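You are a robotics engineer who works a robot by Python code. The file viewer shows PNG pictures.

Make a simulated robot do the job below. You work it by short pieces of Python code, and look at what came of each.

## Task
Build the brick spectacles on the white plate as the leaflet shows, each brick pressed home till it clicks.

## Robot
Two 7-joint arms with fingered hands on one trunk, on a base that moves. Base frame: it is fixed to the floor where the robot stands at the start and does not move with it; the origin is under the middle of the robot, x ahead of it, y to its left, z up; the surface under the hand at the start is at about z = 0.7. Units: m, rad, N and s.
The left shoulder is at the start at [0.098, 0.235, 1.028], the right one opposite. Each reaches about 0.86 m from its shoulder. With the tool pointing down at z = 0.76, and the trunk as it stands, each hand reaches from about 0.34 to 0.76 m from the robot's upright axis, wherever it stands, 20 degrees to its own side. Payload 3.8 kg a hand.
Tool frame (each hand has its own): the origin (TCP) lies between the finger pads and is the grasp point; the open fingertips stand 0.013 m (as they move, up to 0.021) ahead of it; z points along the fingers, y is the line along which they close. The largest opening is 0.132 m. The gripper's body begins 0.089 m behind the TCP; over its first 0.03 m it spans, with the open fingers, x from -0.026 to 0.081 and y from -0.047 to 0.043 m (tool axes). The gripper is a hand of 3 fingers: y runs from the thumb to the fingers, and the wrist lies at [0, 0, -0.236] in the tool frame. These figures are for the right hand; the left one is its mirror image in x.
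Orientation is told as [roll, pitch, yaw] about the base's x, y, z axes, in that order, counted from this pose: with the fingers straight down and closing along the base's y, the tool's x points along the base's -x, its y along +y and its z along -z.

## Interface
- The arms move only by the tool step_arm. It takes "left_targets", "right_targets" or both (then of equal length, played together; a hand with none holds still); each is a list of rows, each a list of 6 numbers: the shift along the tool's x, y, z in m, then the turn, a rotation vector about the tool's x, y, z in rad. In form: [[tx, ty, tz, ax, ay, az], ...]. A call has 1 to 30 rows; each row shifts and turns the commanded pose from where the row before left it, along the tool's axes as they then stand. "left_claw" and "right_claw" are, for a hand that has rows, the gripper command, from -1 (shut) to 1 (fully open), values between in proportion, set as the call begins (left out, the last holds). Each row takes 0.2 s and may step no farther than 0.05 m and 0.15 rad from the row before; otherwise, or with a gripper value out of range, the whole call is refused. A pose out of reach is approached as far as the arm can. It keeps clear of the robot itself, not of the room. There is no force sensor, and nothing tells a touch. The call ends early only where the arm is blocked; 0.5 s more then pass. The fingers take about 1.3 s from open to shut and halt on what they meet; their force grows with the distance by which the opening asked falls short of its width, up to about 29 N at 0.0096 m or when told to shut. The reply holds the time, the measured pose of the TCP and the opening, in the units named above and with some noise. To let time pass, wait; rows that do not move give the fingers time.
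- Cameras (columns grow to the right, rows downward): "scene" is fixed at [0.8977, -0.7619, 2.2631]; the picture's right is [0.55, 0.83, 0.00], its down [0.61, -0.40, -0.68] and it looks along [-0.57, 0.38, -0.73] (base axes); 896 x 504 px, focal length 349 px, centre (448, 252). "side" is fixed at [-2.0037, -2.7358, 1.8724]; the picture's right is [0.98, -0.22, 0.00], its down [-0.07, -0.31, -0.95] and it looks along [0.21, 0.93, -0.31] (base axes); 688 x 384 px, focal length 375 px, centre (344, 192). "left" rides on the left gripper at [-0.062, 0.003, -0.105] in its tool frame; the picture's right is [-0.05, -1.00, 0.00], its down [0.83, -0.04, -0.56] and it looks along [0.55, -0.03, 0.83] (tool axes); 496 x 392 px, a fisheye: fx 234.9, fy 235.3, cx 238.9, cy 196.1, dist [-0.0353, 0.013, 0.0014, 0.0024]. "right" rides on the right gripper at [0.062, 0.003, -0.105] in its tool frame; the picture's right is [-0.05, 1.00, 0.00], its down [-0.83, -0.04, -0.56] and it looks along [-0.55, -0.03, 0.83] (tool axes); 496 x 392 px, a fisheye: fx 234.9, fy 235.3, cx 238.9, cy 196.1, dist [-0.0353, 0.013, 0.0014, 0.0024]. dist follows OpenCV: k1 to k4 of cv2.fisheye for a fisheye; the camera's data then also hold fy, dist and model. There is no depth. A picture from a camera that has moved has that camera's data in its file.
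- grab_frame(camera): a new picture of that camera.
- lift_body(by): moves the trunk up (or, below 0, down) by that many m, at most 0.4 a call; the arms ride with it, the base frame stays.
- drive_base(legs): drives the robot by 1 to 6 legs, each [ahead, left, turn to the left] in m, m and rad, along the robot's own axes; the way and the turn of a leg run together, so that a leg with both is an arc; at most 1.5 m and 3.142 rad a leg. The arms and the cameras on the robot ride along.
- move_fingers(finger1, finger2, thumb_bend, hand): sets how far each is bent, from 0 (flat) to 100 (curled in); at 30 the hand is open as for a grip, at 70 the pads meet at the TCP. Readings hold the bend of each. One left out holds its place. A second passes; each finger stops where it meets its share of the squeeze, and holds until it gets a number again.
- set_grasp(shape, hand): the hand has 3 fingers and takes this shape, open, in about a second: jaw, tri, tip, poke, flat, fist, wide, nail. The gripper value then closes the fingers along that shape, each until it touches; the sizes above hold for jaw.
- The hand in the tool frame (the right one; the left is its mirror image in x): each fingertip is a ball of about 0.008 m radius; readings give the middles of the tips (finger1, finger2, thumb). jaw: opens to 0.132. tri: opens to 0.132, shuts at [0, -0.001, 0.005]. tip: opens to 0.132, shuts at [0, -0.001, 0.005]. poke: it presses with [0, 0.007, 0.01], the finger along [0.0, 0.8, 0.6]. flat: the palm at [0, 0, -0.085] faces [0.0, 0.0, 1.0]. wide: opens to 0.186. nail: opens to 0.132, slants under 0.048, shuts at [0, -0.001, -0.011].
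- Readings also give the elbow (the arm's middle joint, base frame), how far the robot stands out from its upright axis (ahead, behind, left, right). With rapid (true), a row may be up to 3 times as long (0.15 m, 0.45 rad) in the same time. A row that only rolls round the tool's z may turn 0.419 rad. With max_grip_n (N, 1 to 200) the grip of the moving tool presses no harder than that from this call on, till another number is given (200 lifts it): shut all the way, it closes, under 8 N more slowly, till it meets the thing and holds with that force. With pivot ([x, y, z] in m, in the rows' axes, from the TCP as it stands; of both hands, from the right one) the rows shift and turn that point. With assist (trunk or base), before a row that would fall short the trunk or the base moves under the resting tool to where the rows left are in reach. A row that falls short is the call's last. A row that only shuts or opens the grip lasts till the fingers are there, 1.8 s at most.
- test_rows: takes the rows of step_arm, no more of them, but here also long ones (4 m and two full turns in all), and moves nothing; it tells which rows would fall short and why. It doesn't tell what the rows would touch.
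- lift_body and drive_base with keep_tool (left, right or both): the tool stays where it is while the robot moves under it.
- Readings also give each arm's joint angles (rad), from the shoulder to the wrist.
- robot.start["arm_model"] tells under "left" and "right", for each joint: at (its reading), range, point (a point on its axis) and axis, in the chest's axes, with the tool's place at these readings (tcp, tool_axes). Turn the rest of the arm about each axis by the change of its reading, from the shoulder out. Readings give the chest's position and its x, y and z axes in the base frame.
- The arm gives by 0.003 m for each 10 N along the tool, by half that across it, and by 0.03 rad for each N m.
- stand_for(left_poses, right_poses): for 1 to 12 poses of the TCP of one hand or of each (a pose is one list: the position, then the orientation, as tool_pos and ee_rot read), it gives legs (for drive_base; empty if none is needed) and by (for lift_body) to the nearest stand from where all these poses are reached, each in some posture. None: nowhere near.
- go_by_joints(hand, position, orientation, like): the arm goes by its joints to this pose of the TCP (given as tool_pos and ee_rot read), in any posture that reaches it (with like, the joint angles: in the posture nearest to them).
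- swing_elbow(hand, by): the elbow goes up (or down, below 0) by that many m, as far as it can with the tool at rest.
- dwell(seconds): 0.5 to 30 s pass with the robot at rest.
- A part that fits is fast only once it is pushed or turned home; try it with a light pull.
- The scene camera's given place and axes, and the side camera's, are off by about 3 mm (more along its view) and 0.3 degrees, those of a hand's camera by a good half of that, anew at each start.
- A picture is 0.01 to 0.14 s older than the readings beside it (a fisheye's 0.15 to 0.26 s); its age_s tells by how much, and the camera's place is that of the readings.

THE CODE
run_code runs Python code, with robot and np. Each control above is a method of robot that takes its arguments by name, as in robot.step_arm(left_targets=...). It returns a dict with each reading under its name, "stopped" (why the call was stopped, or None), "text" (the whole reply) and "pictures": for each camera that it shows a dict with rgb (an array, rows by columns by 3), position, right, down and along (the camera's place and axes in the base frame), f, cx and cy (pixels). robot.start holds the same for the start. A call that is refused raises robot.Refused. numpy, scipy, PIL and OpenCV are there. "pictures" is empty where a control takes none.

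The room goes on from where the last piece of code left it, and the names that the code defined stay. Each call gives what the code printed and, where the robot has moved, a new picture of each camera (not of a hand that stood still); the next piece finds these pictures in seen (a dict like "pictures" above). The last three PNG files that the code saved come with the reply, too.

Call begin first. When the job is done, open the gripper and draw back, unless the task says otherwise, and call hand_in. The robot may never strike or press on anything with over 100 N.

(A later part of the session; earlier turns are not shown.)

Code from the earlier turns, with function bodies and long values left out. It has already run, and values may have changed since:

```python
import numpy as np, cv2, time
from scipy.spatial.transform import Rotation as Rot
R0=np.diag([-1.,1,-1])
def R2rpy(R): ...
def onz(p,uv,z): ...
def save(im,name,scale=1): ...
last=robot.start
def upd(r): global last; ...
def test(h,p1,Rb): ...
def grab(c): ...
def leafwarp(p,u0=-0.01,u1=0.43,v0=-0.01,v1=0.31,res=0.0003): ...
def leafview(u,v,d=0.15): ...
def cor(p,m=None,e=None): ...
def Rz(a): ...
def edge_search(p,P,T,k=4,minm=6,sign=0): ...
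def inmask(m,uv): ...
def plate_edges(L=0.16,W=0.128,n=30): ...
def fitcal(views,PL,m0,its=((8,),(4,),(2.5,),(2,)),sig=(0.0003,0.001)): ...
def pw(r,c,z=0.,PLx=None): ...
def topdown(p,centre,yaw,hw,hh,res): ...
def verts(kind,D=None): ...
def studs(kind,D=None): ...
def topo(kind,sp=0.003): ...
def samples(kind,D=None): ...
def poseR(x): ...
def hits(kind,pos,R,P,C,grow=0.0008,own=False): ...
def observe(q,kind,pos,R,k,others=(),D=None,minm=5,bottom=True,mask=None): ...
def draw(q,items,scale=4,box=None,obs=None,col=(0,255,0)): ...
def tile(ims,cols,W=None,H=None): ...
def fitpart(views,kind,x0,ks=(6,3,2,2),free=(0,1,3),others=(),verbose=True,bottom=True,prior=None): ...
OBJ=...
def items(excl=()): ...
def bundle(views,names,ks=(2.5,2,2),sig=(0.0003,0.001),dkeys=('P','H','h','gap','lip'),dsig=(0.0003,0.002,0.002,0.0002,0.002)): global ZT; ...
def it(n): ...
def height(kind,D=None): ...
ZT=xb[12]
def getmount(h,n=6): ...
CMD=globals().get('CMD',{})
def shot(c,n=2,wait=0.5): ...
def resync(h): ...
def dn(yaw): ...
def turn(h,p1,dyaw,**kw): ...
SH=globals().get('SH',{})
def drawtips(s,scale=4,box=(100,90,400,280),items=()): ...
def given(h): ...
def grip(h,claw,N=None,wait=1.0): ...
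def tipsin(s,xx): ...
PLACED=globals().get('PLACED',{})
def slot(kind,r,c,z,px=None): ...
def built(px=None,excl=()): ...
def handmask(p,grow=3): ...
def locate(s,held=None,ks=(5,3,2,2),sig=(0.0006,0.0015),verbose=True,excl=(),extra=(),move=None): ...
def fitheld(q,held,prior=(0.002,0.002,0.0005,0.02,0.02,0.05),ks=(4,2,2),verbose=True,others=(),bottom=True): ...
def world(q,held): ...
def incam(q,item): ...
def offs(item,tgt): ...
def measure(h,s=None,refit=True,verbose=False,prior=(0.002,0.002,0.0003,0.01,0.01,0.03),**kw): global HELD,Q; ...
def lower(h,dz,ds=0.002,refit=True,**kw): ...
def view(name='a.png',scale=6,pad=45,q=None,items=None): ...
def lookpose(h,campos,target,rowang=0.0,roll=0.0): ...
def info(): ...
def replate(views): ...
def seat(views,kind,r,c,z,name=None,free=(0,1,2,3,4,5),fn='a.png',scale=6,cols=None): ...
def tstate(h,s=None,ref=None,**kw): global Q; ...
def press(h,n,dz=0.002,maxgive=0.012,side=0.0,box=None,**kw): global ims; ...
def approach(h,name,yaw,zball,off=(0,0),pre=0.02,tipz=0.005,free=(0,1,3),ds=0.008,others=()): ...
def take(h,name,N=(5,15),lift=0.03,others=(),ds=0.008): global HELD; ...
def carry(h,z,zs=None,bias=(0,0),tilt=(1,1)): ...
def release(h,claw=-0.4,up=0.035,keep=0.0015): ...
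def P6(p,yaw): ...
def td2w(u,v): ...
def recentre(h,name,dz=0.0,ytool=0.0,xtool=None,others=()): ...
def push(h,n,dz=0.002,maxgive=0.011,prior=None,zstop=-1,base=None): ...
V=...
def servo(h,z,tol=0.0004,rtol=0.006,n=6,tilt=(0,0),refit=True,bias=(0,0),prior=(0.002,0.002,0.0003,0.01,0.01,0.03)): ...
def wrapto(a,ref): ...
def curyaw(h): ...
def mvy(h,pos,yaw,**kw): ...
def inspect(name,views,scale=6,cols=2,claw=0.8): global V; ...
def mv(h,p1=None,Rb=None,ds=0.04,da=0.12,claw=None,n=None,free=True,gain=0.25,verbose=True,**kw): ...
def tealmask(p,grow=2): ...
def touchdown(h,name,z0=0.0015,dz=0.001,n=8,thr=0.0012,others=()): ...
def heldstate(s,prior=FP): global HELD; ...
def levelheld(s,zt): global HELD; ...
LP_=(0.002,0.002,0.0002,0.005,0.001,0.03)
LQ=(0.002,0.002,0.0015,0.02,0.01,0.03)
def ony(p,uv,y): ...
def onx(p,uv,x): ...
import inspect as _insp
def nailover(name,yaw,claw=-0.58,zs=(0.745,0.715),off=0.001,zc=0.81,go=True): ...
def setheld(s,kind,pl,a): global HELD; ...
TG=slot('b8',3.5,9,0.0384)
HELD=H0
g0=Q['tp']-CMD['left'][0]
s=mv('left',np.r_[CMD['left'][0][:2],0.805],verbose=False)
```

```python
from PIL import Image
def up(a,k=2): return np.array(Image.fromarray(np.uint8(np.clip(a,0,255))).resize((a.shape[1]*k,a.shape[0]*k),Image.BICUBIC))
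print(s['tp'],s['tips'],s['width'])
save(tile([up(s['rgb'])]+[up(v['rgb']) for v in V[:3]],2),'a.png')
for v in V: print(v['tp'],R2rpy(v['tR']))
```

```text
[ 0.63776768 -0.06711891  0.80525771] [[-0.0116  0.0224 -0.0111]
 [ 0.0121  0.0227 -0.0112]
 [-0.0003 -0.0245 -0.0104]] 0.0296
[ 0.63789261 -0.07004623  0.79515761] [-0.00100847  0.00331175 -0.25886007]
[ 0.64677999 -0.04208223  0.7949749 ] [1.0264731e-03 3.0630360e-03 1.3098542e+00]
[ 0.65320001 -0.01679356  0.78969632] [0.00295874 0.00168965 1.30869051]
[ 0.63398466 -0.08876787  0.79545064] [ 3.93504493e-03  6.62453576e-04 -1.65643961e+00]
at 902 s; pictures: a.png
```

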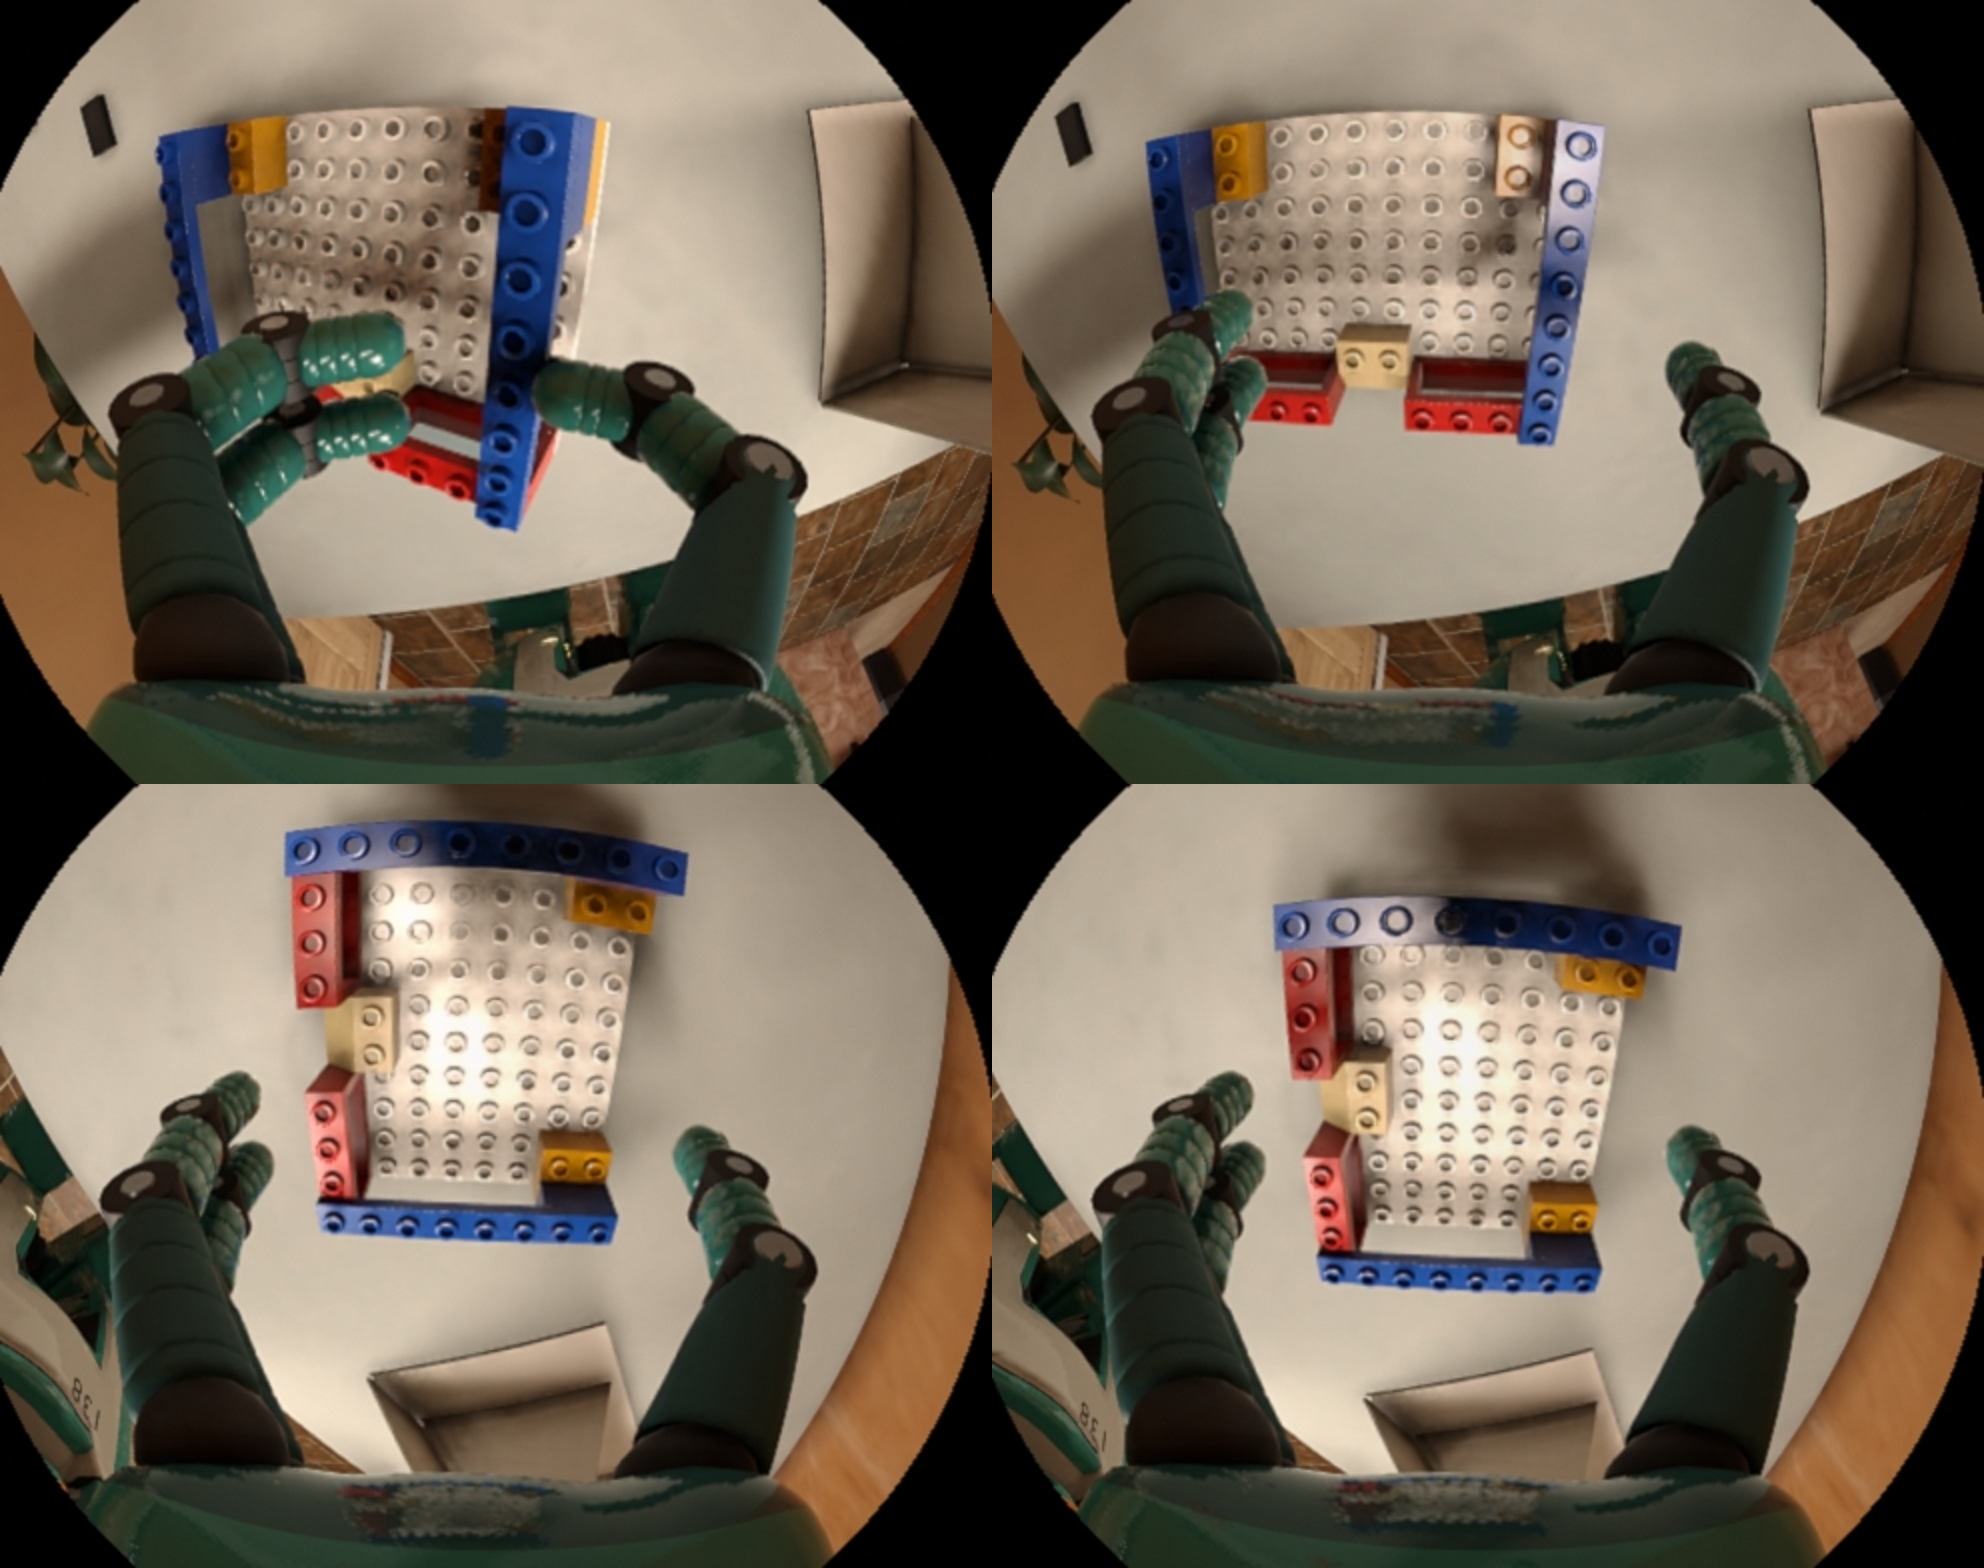

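```python
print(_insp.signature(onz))
q=cor(V[0]); zt=TG[1][2]+0.0064+0.003
P=np.array([onz(q,np.array(uv,float),zt) for uv in [(294,73.5),(274,216),(83,78.5)]]).reshape(3,3); print(P)
L=np.array([[0.056,-0.072],[-0.056,-0.072],[0.056,0.072]])
a=np.arctan2(*(P[0]-P[1])[[1,0]]); c=(P[:,:2]-L@Rz(a)[:2,:2].T).mean(0); print(a,c)
old=OBJ['plate'][1].copy()
OBJ['plate'][1]=np.r_[c,old[2],a]
for i in range(3): replate(V)
print(OBJ['plate'][1], 'from original', OBJ['plate'][1][:2]-[0.6395,0.0044])
for n,(k,r,c_,z) in PLACED.items(): seat(V,k,r,c_,z,name=n,fn=None)
qs=[locate(v,None,ks=(4,2,2),verbose=False) for v in V]
save(tile([draw(q,built(),3) for q in qs],2),'a.png')
```

```text
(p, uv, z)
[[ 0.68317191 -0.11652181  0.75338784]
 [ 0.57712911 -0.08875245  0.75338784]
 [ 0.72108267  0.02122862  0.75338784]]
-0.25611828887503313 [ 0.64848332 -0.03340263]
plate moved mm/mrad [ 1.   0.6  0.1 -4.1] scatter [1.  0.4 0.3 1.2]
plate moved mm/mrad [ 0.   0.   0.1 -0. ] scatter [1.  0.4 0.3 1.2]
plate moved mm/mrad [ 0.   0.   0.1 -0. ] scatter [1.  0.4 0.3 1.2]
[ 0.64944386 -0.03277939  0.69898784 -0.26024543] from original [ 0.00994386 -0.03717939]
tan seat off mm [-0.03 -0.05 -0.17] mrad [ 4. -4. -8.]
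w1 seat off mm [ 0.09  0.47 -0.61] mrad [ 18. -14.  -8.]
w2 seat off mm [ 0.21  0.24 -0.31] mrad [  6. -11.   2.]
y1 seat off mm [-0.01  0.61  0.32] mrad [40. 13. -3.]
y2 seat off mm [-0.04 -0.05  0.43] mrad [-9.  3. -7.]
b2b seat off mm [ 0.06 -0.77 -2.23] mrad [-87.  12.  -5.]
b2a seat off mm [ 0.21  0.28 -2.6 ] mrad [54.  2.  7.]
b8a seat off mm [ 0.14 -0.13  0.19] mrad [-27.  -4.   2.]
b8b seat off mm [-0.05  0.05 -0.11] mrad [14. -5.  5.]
at 902 s; pictures: a.png
```

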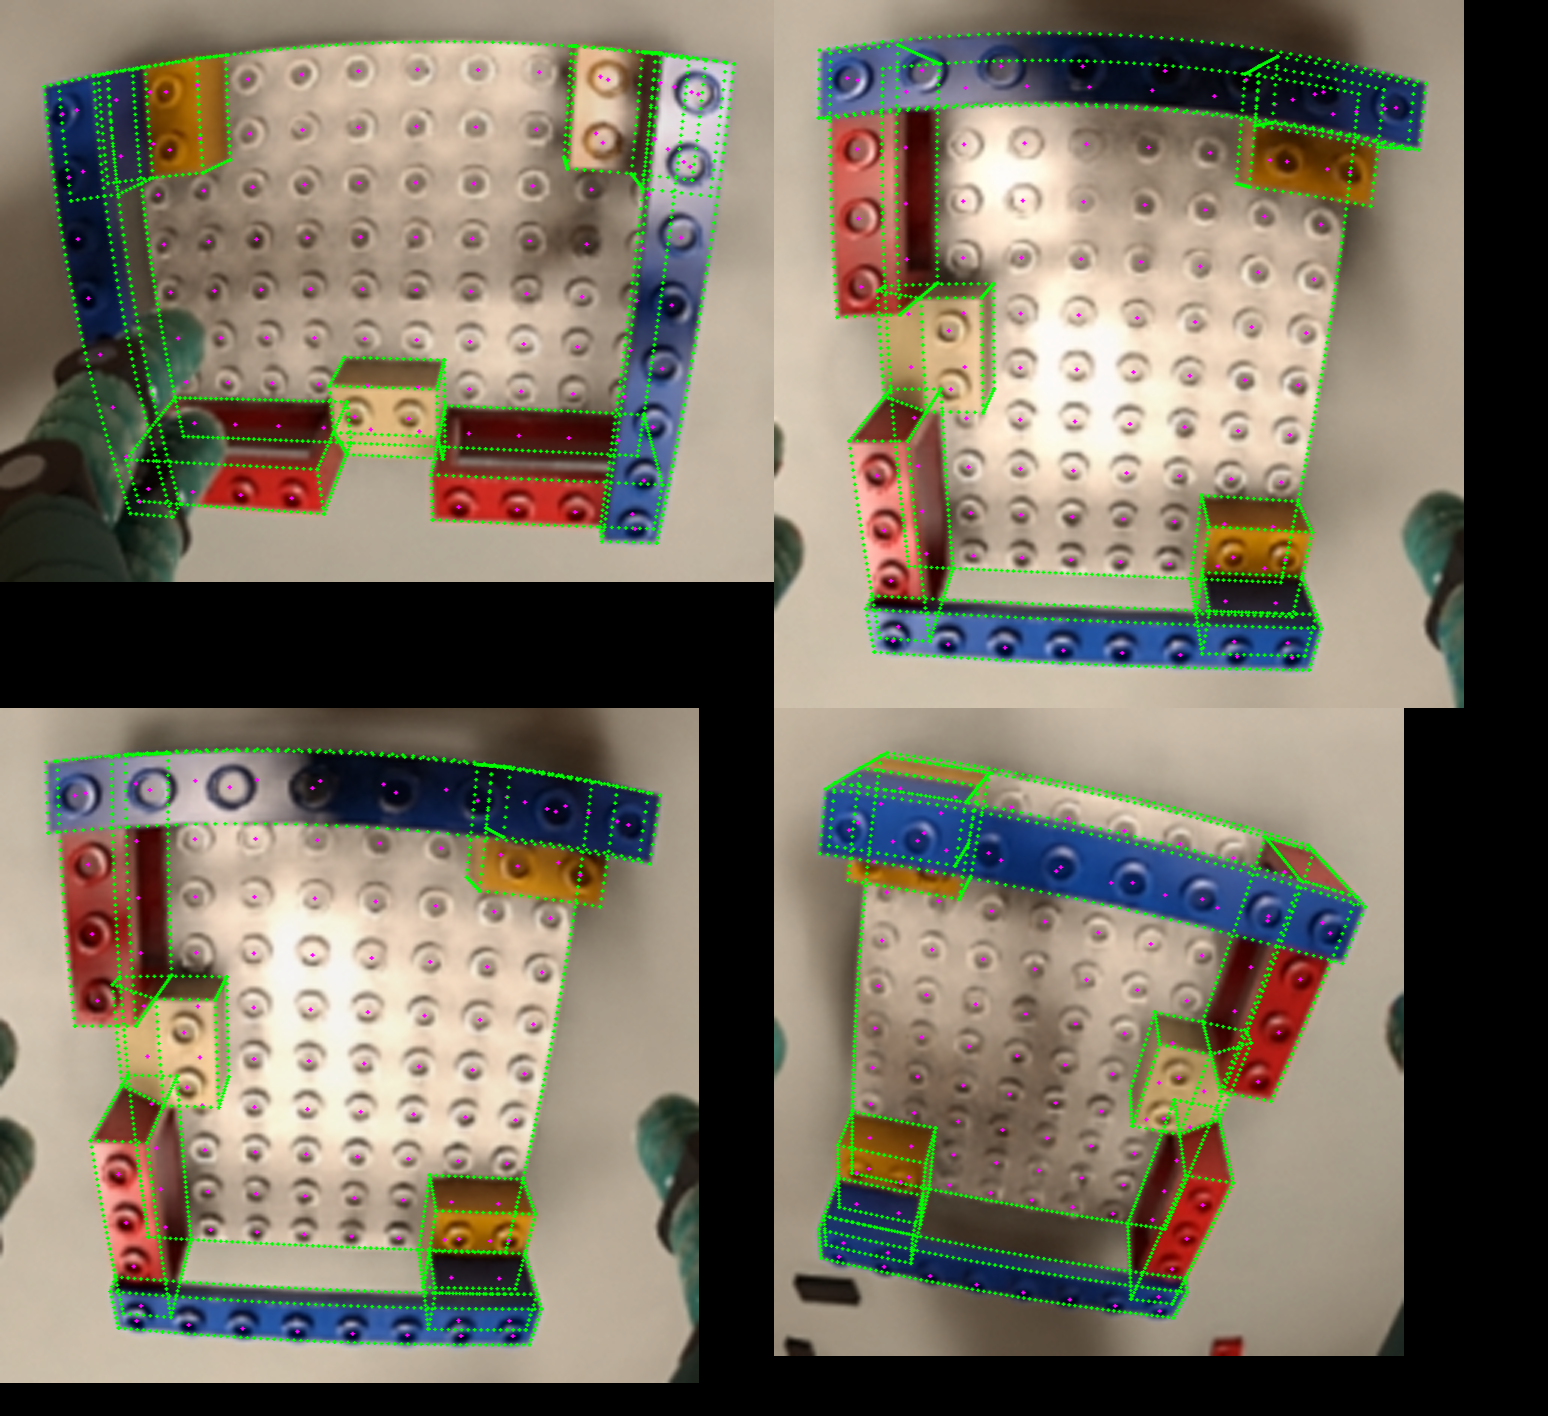

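```python
yawP=OBJ['plate'][1][3]
TG=slot('b8',3.5,0,0.0384)
grip('left',-0.45,4,0.5)
s=mvy('left',np.r_[TG[1][:2],0.795],yawP)
s=mv('left',np.r_[TG[1][:2],0.772],ds=0.01)
q=locate(s,None,ks=(4,2,2)); 
print((q['tp']+s['tips']@q['tR'].T-TG[1])@TG[2]*1000)
s=mv('left',np.r_[TG[1][:2],TG[1][2]+0.0032+0.0055],ds=0.006)
q=locate(s,None,ks=(4,2,2)); 
print((q['tp']+s['tips']@q['tR'].T-TG[1])@TG[2]*1000)
```

```text
w 0.0381 [[-0.0114, 0.0263, 0.0052], [0.0121, 0.0257, 0.0052], [0.0004, -0.0276, 0.0038]] [59.0, 59.0, 59.0]
left at [0.6678 0.0364 0.7942] yaw -0.259 err mm [-0.1 -0.2 -0.8] mrad [-4. -4.  1.] w 0.0381
left at [0.6679 0.0358 0.773 ] yaw -0.26 err mm [-0.  -0.8  1. ] mrad [-4. -1.  0.] w 0.0381
 locate e [ 0.6  0.9 -0.4  1.6 -0.5 -0.1] n [26, 9, 8, 21, 16, 32, 0, 19, 56, 38] med px 0.17
[[ 11.80899148  26.41847211  23.09467784]
 [-11.69054962  25.80460727  23.02584194]
 [  0.0360117  -27.48288145  24.66025496]]
left at [0.6677 0.0371 0.7517] yaw -0.259 err mm [-0.2  0.5 -1. ] mrad [-3. -2.  1.] w 0.0381
 locate e [ 1.1 -0.4  1.1  0.8  0.5 -2.2] n [25, 3, 10, 28, 17, 33, 0, 15, 56, 46] med px 0.17
[[ 12.0163166   26.83792378   3.22960126]
 [-11.48387178  26.24875913   3.16611046]
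 [  0.18724501 -27.05273029   4.73972349]]
at 911 s; pictures: scene, left, side
```

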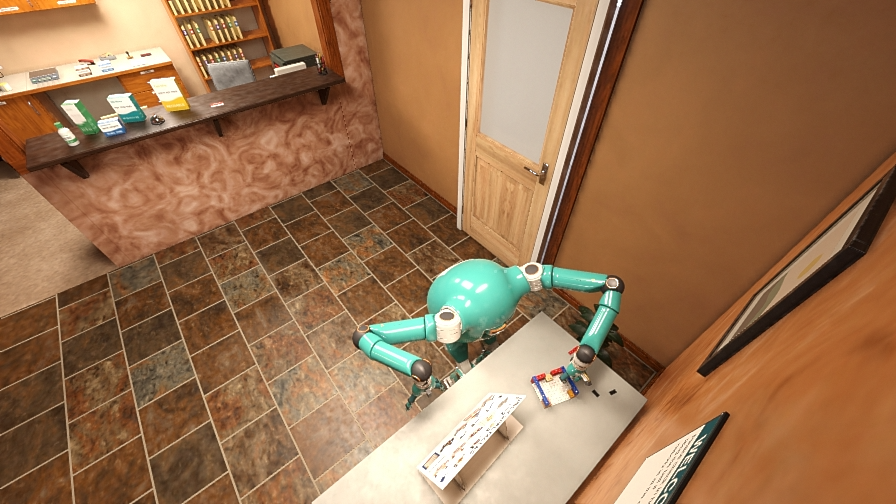

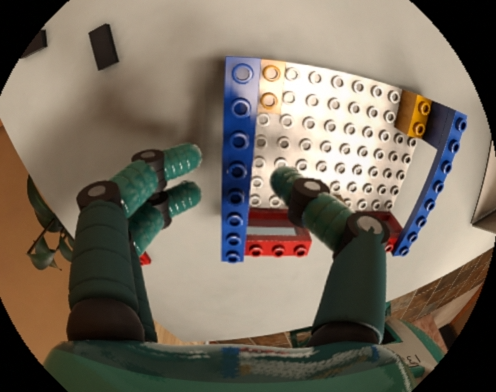

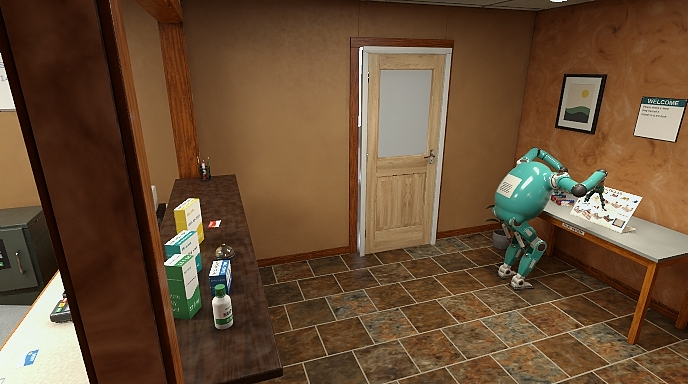

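```python
grip('left',-1,4,1.0)
s0=shot('left')
dv=np.array([-0.008,0.036,0])
s=mv('left',CMD['left'][0]+dv,ds=0.004,free=False)
s1=s
grip('left',-0.4,None,0.8)
s=shot('left')
OBJ['plate'][1][:2]+=dv[:2]
for i in range(2): replate([s])
print(OBJ['plate'][1])
TG=slot('b8',3.5,0,0.0384)
q=locate(s,None,ks=(4,2,2)); 
print((q['tp']+s['tips']@q['tR'].T-TG[1])@TG[2]*1000)
save(tile([up(s0['rgb']),up(s1['rgb']),draw(q,built(),3)],2),'a.png')
```

```text
w 0.0121 [[-0.0119, 0.0152, 0.005], [0.0125, 0.0146, 0.0051], [-0.0004, -0.0135, 0.0034]] [66.0, 66.0, 67.0]
left at [0.6598 0.0732 0.7528] yaw -0.257 err mm [-0.   0.5  0.4] mrad [-3. -1.  3.] w 0.0119
w 0.0386 [[-0.0119, 0.0281, 0.0046], [0.013, 0.028, 0.0044], [-0.0007, -0.0291, 0.0036]] [58.0, 58.0, 58.0]
plate moved mm/mrad [ 1.6  0.6  0.3 34. ] scatter [0. 0. 0. 0.]
plate moved mm/mrad [-0.  -0.   0.3  0.1] scatter [0. 0. 0. 0.]
[ 0.64302021  0.00377948  0.69898784 -0.22620532]
 locate e [ 0.  -0.2 -0.2  1.4  0.2  0. ] n [25, 6, 10, 27, 18, 33, 0, 17, 57, 46] med px 0.18
[[ 13.49497863  27.19867798   4.00109125]
 [-11.39666949  27.86922987   4.12842638]
 [  0.52834296 -29.62473887   5.11718154]]
at 920 s; pictures: scene, left, side, a.png
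```

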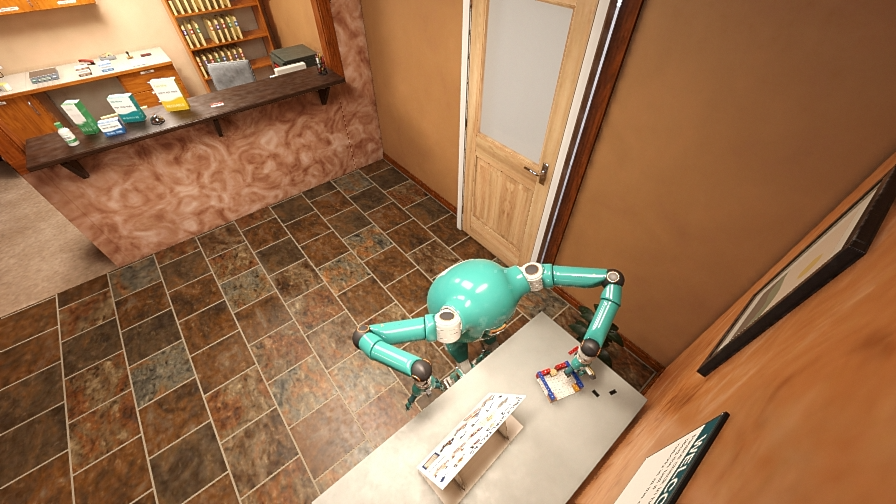

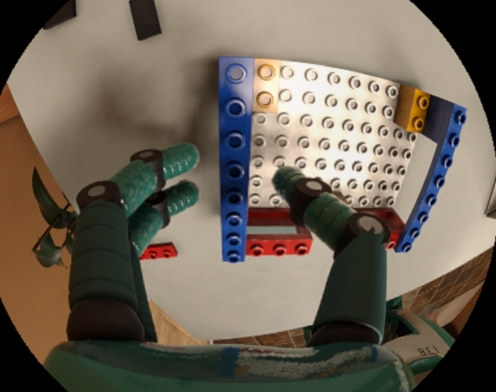

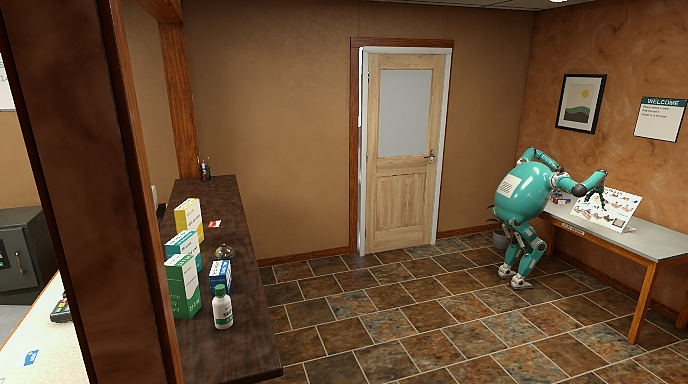

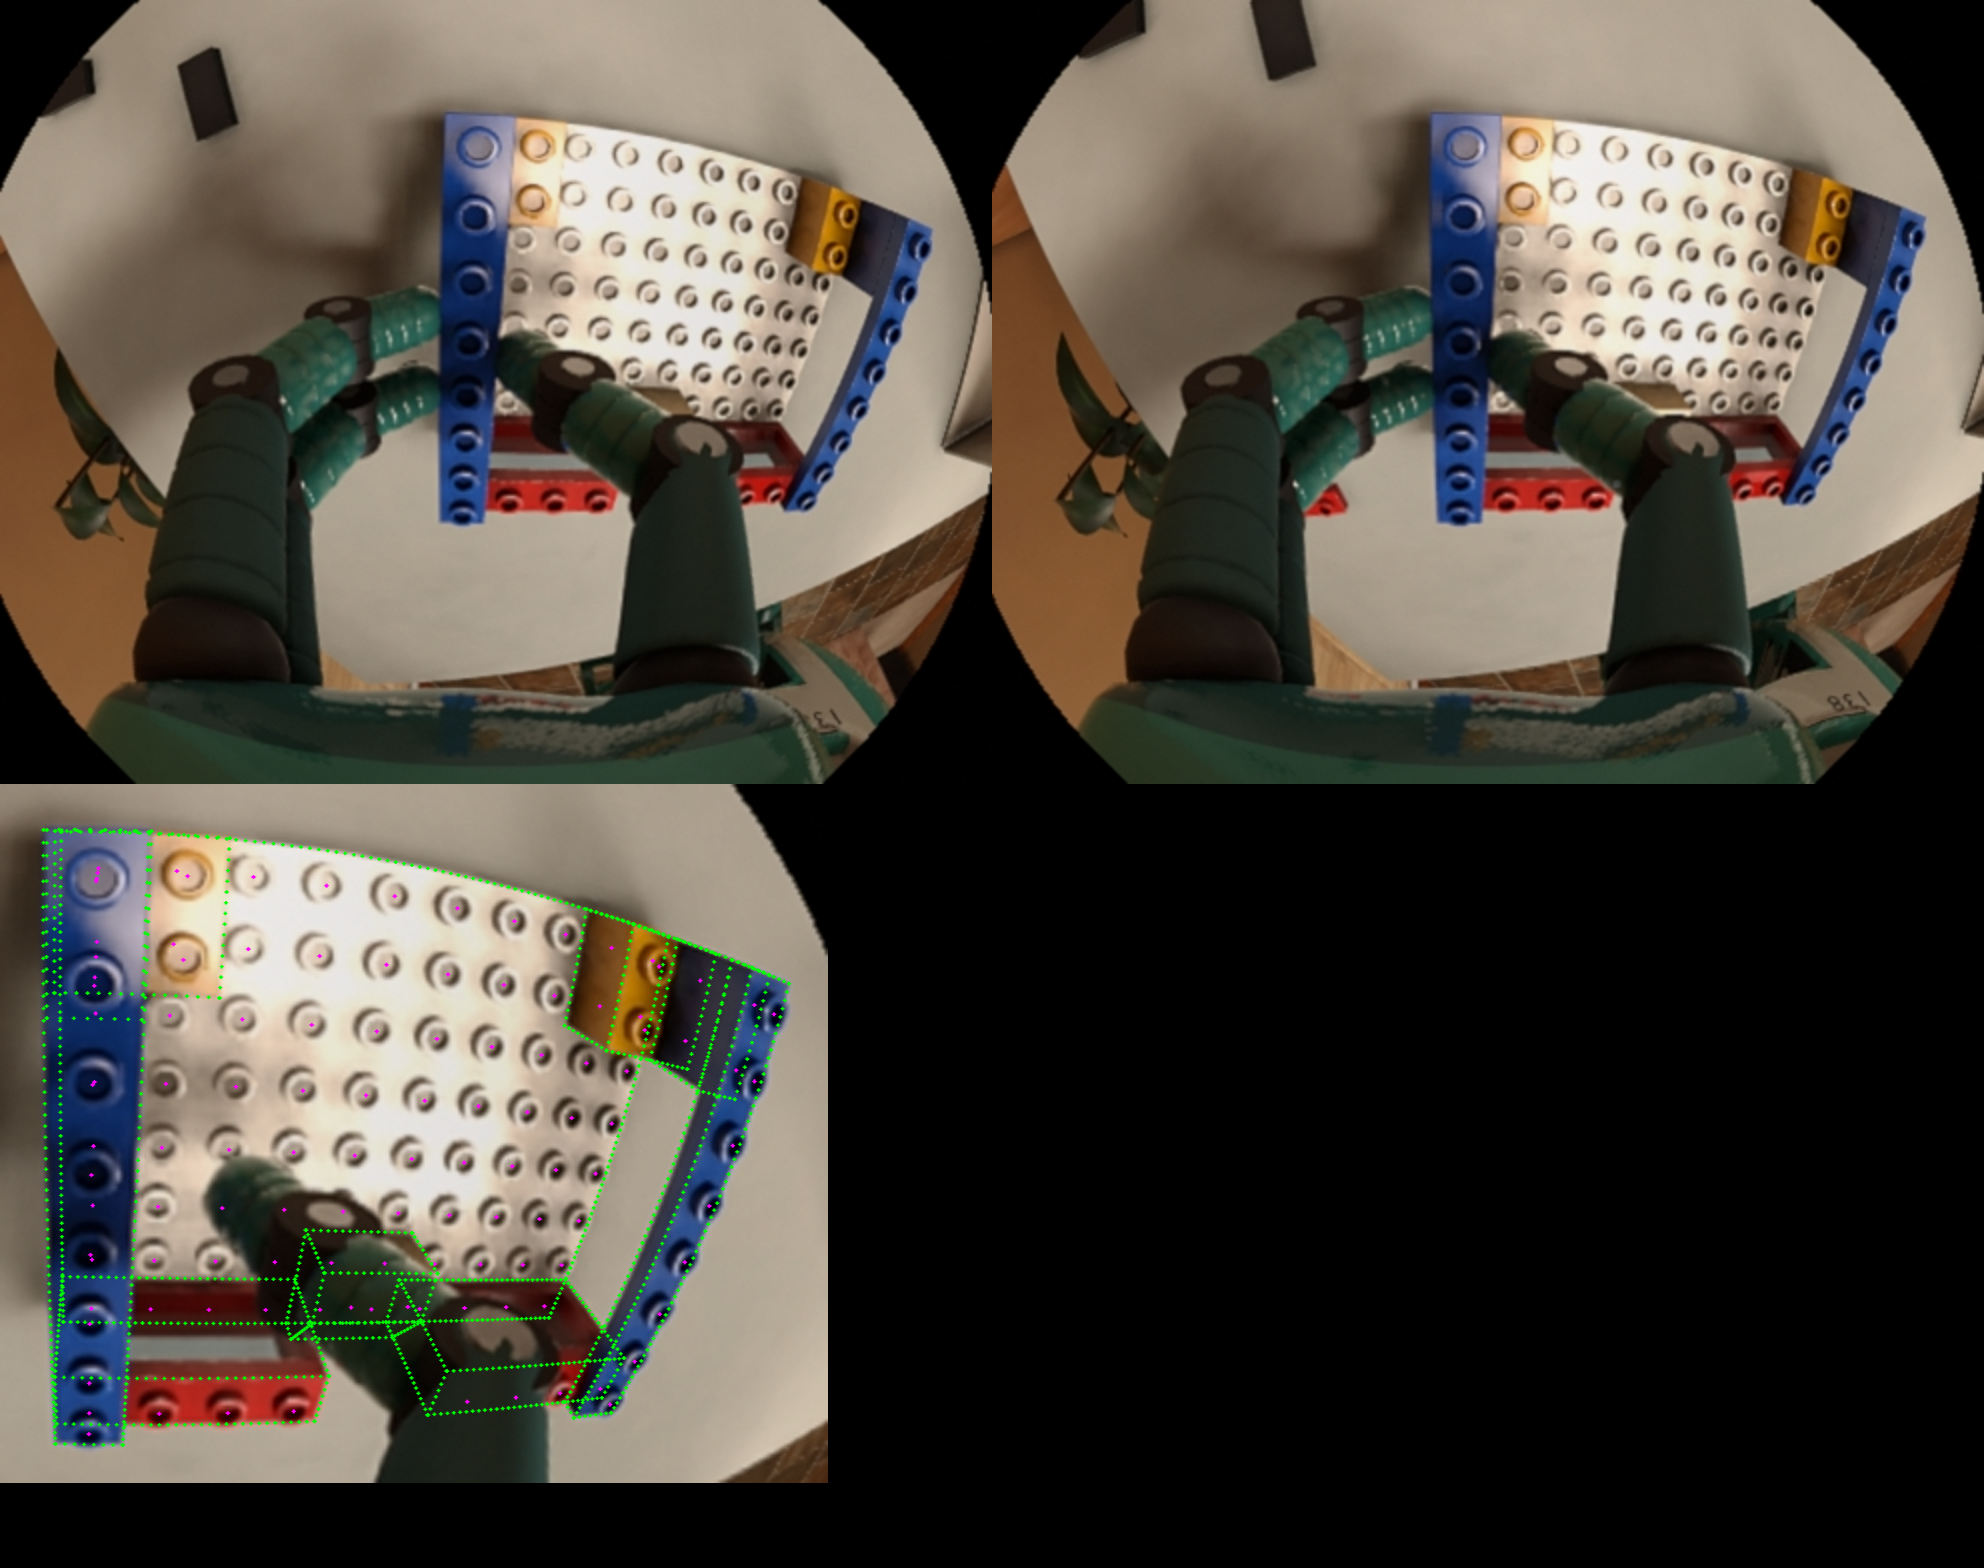

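```python
s=mv('left',CMD['left'][0]+[0,0,0.012],ds=0.006,verbose=False); q=locate(s,None,ks=(4,2,2))
s=mv('left',np.r_[CMD['left'][0][:2],0.80],ds=0.02,verbose=False)
d=inspect('b8a',[(0.0,-0.02,0.795,0.6),(0.0,-0.01,0.795,1.57),(-0.02,0.02,0.795,1.57)],scale=4,claw=0.6)
print(OBJ['plate'][1])
s,yw=nailover('r4',OBJ['r4'][1][3]+np.pi/2)
print(yw,last['left_joint angles'])
```

```text
locate e [ 0.2  0.5 -0.   1.2  0.2  2.1] n [26, 10, 11, 24, 16, 33, 0, 14, 55, 39] med px 0.18
w 0.1054 [[-0.012, 0.0598, 0.0054], [0.0116, 0.0607, 0.006], [0.0006, -0.062, 0.0039]] [38.0, 38.0, 38.0]
[2.442, 1.395, -2.004, 2.11, -1.374, 1.155, 0.862]
plate moved mm/mrad [ 0.2 -0.7  0.2 -2.9] scatter [0.6 0.3 0.5 0.7]
b8a seat off mm [0.41 0.26 0.23] mrad [43.  3. -1.]
[ 0.64323164  0.00303976  0.69898784 -0.22911436]
w 0.0289 [[-0.0119, 0.0214, -0.0105], [0.0121, 0.0218, -0.0103], [0.0001, -0.0229, -0.0107]] [66.0, 67.0, 52.0]
r4 [ 0.5719  0.186   0.699  -0.0109] n [46] med px 0.17
0.745 fit [ 0.5719  0.186   0.699  -0.0109] shift mm [ 0.2 -0.3  0.  -3.4]
r4 [ 0.5727  0.1854  0.699  -0.0069] n [53] med px 0.2
0.715 fit [ 0.5727  0.1854  0.699  -0.0069] shift mm [ 0.8 -0.6  0.   4. ]
1.5638711543044843 [2.251, 1.691, -2.128, 2.309, -1.689, 1.03, 1.028]
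at 940 s; pictures: scene, left, side, a.png
```

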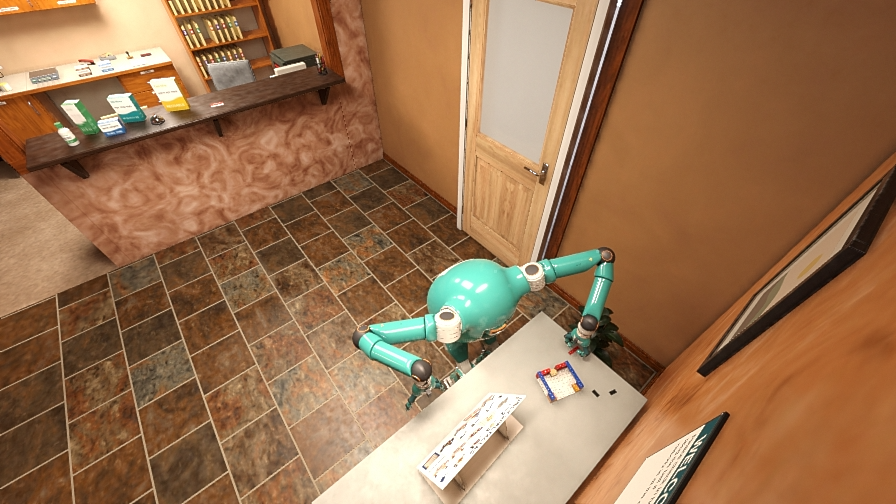

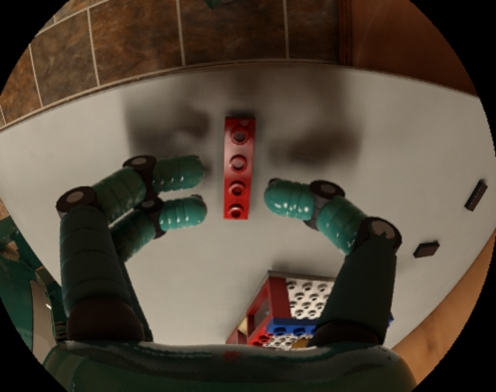

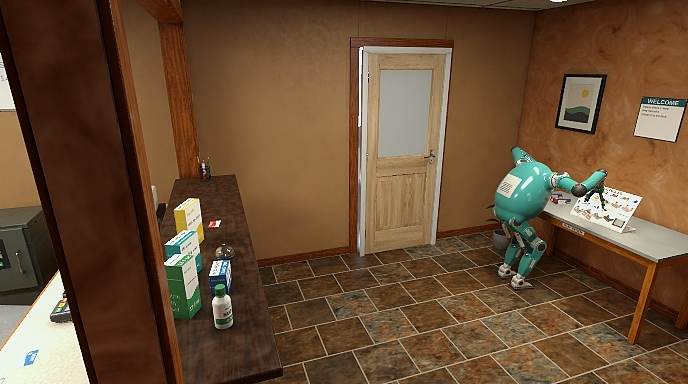

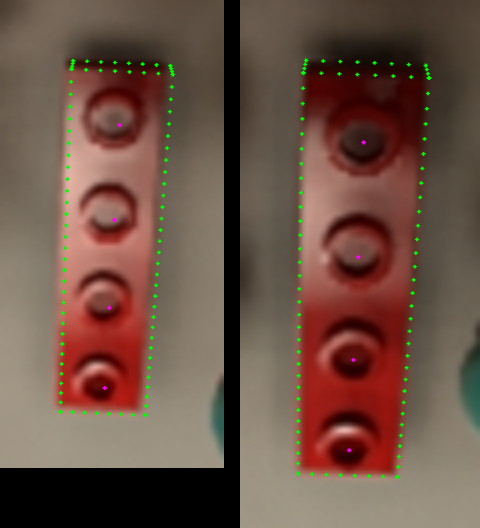

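```python
def nailpick(name,yw,off=0.002):
    global HELD
    kind,x=OBJ[name]; R=dn(yw)
    s=mv('left',np.r_[x[:2],ZT+0.006]+R[:,1]*off,R,ds=0.008)
    x1=fitpart([s],kind,x,ks=(3,2,2)); print(tipsin(s,x1)); OBJ[name][1]=x1
    s=touchdown('left',name,thr=0.0009)
    x1=fitpart([s],kind,x1,ks=(2,2,2)); print(tipsin(s,x1))
    pl=s['tR'].T@(x1[:3]-s['tp']); Rl=R0@s['tR'].T@poseR(x1); a=np.arctan2(Rl[1,0],Rl[0,0]); print('part in tool',pl,a)
    grip('left',-1,5,1.0)
    s1=shot('left')
    s=mv('left',CMD['left'][0]+[0,0,0.015],ds=0.005,free=False)
    ym=(s['tips'][:2,1].mean()+s['tips'][2,1])/2
    setheld(s,kind,[pl[0],ym,0.0022],a)
    q=heldstate(s,LP_); q=heldstate(s,LP_)
    save(tile([up(s1['rgb'])[160:560,300:660],draw(q,[world(q,HELD)],6)],2),'a.png')
    return s
s=nailpick('r4',yw)
```

```text
left at [0.5704 0.1857 0.7039] yaw 1.565 err mm [-0.3  0.2 -1.1] mrad [-0.  0.  1.] w 0.0289
r4 [ 0.5722  0.1865  0.699  -0.0066] n [49] med px 0.18
[[-23.2  11.1  15.4]
 [-23.6 -12.9  15.2]
 [ 21.1  -0.9  15.6]]
tcp over table 2.1 give 0.6 tips z [-10.5 -10.3 -10.7] y [ 21.4  21.8 -22.9]
tcp over table 0.8 give 0.3 tips z [-10.5 -10.3 -10.7] y [ 21.4  21.8 -22.9]
tcp over table -0.3 give 0.2 tips z [-10.5 -10.3 -10.7] y [ 21.4  21.8 -22.9]
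tcp over table -0.9 give 0.6 tips z [-10.5 -10.3 -10.7] y [ 21.4  21.8 -22.9]
tcp over table -1.6 give 0.9 tips z [-10.5 -10.2 -10.7] y [ 21.4  21.8 -22.9]
tcp over table -1.8 give 1.7 tips z [-10.5 -10.2 -12.3] y [ 21.4  21.8 -23.1]
r4 [ 0.5714  0.185   0.699  -0.0049] n [48] med px 0.17
[[-22.7  11.5   8.8]
 [-23.1 -12.8   8.5]
 [ 21.8  -0.5  10.5]]
part in tool [-0.00038648 -0.00128934 -0.00175775] -1.569929846607295
w 0.0114 [[-0.0121, 0.0129, -0.012], [0.012, 0.0124, -0.0108], [-0.0002, -0.0153, -0.013]] [72.0, 72.0, 55.0]
left at [0.5699 0.1849 0.7094] yaw 1.564 err mm [-0.7 -0.6 -1. ] mrad [-1.  0.  1.] w 0.01
 held change [0.5 0.7 0.  0.8 0.  1.1] n 33 cost/n 0.14
in tool [ 0.2 -2.1  1.9] rot [0.000e+00 1.000e+00 1.569e+03] w 0.01 [[-12.0, 12.2, -10.8], [12.5, 12.2, -10.0], [-0.4, -15.5, -12.1]]
 held change [ 0.  -0.   0.   0.8  0.   0.2] n 32 cost/n 0.136
in tool [ 0.2 -2.1  1.9] rot [  -0.    0. 1569.] w 0.01 [[-12.0, 12.2, -10.8], [12.5, 12.2, -10.0], [-0.4, -15.5, -12.1]]
at 951 s; pictures: scene, left, side, a.png
```

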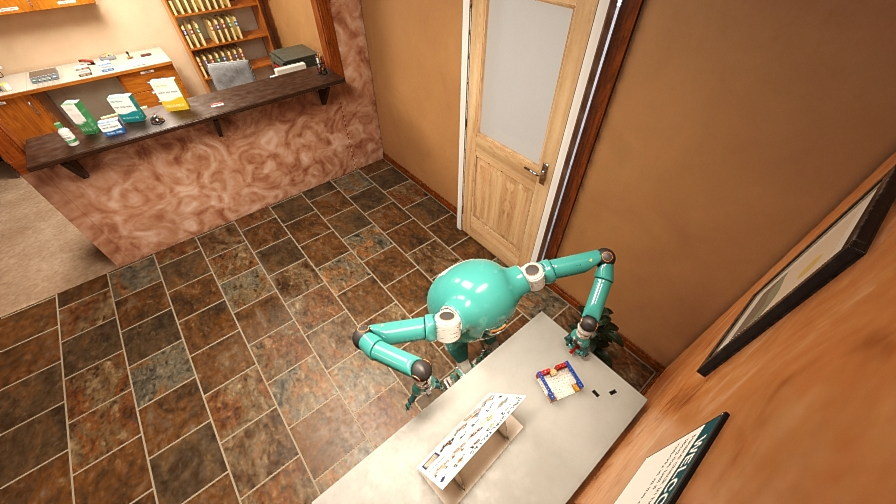

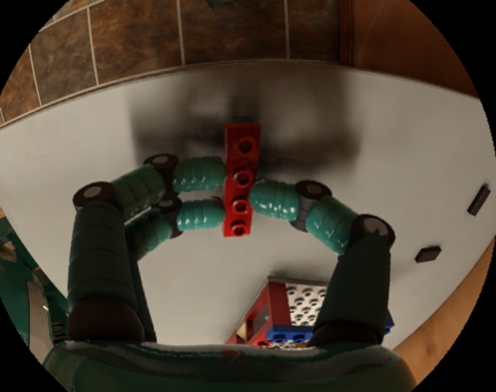

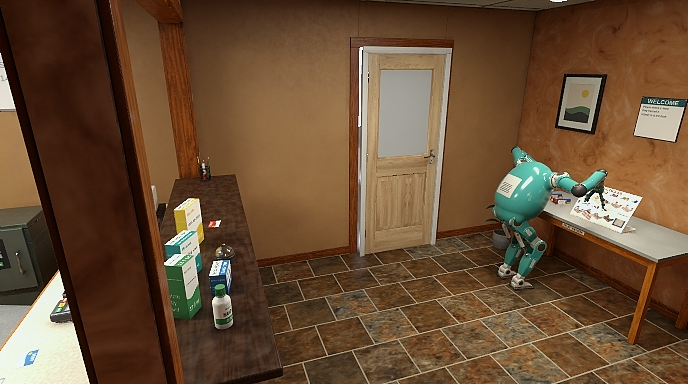

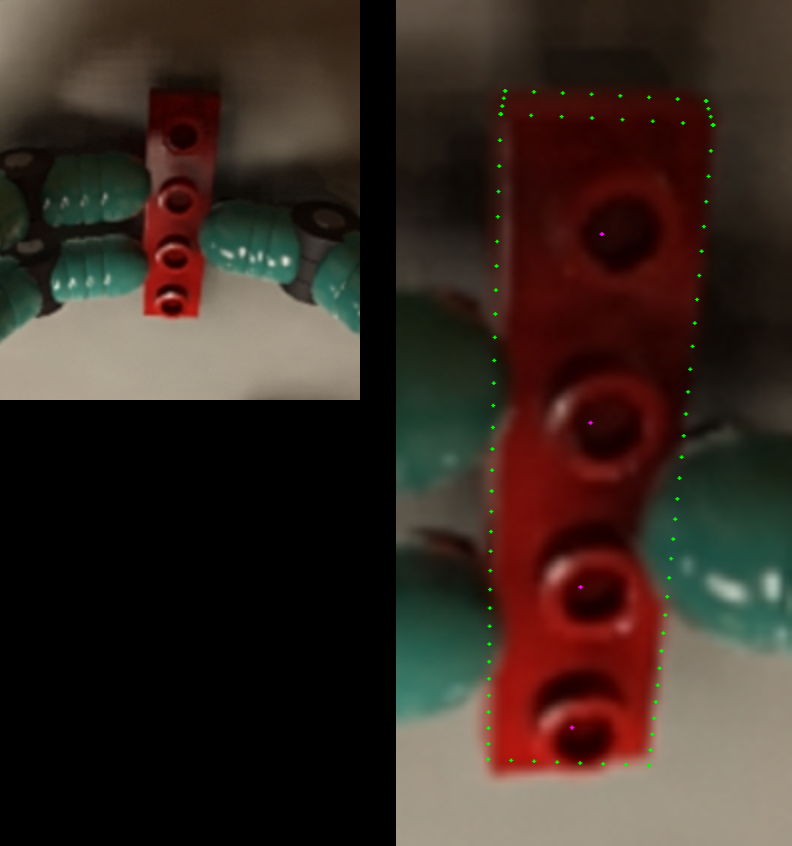

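```python
upd(robot.dwell(seconds=2.0)); s=shot('left'); SH['left']=s; q=cor(s)
H0=HELD; ims=[]
for roll in (0.0,0.2,-0.2):
    it_=world(q,H0); HELD=incam(q,(it_[0],it_[1],it_[2]@Rot.from_rotvec([0,roll,0]).as_matrix()))
    for i in range(2): HELD=fitheld(q,HELD,prior=(0.003,0.003,0.003,0.03,0.3,0.05),ks=(4,3,2,2))
    it_=world(q,HELD); print(roll,(s['tR'].T@(it_[1]-s['tp'])*1000).round(1),'up axis in tool',(s['tR'].T@it_[2][:,2]).round(3))
    ims.append(draw(q,[it_],6))
HELD=H0
print(s['tips'],s['width'])
save(tile(ims,3),'a.png')
```

```text
held change [-2.000e-01  3.000e-01 -1.500e+00 -3.000e-01  2.033e+02  1.200e+00] n 20 cost/n 0.053
 held change [-0.   0.  -0.2  3.   5.1  0.3] n 20 cost/n 0.035
0.0 [-0.4 -1.   0.1] up axis in tool [ 0.004 -0.207 -0.978]
 held change [-1.1  0.3 -1.6 -1.2 10.5  0.3] n 20 cost/n 0.047
 held change [-0.   0.  -0.3  3.5 -1.3  1.1] n 20 cost/n 0.035
0.2 [-0.4 -1.   0.1] up axis in tool [ 0.004 -0.208 -0.978]
 held change [ 1.000e+00 -2.000e-01  1.000e-01  8.900e+00  1.767e+02 -1.800e+00] n 31 cost/n 0.136
 held change [ -0.3   0.5  -1.8  -5.5 224.1   1.4] n 20 cost/n 0.059
-0.2 [-0.4 -1.   0.1] up axis in tool [ 0.005 -0.199 -0.98 ]
[[-0.012   0.0122 -0.0108]
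 [ 0.0125  0.0122 -0.01  ]
 [-0.0004 -0.0155 -0.0121]] 0.01
at 953 s; pictures: scene, side, a.png
```

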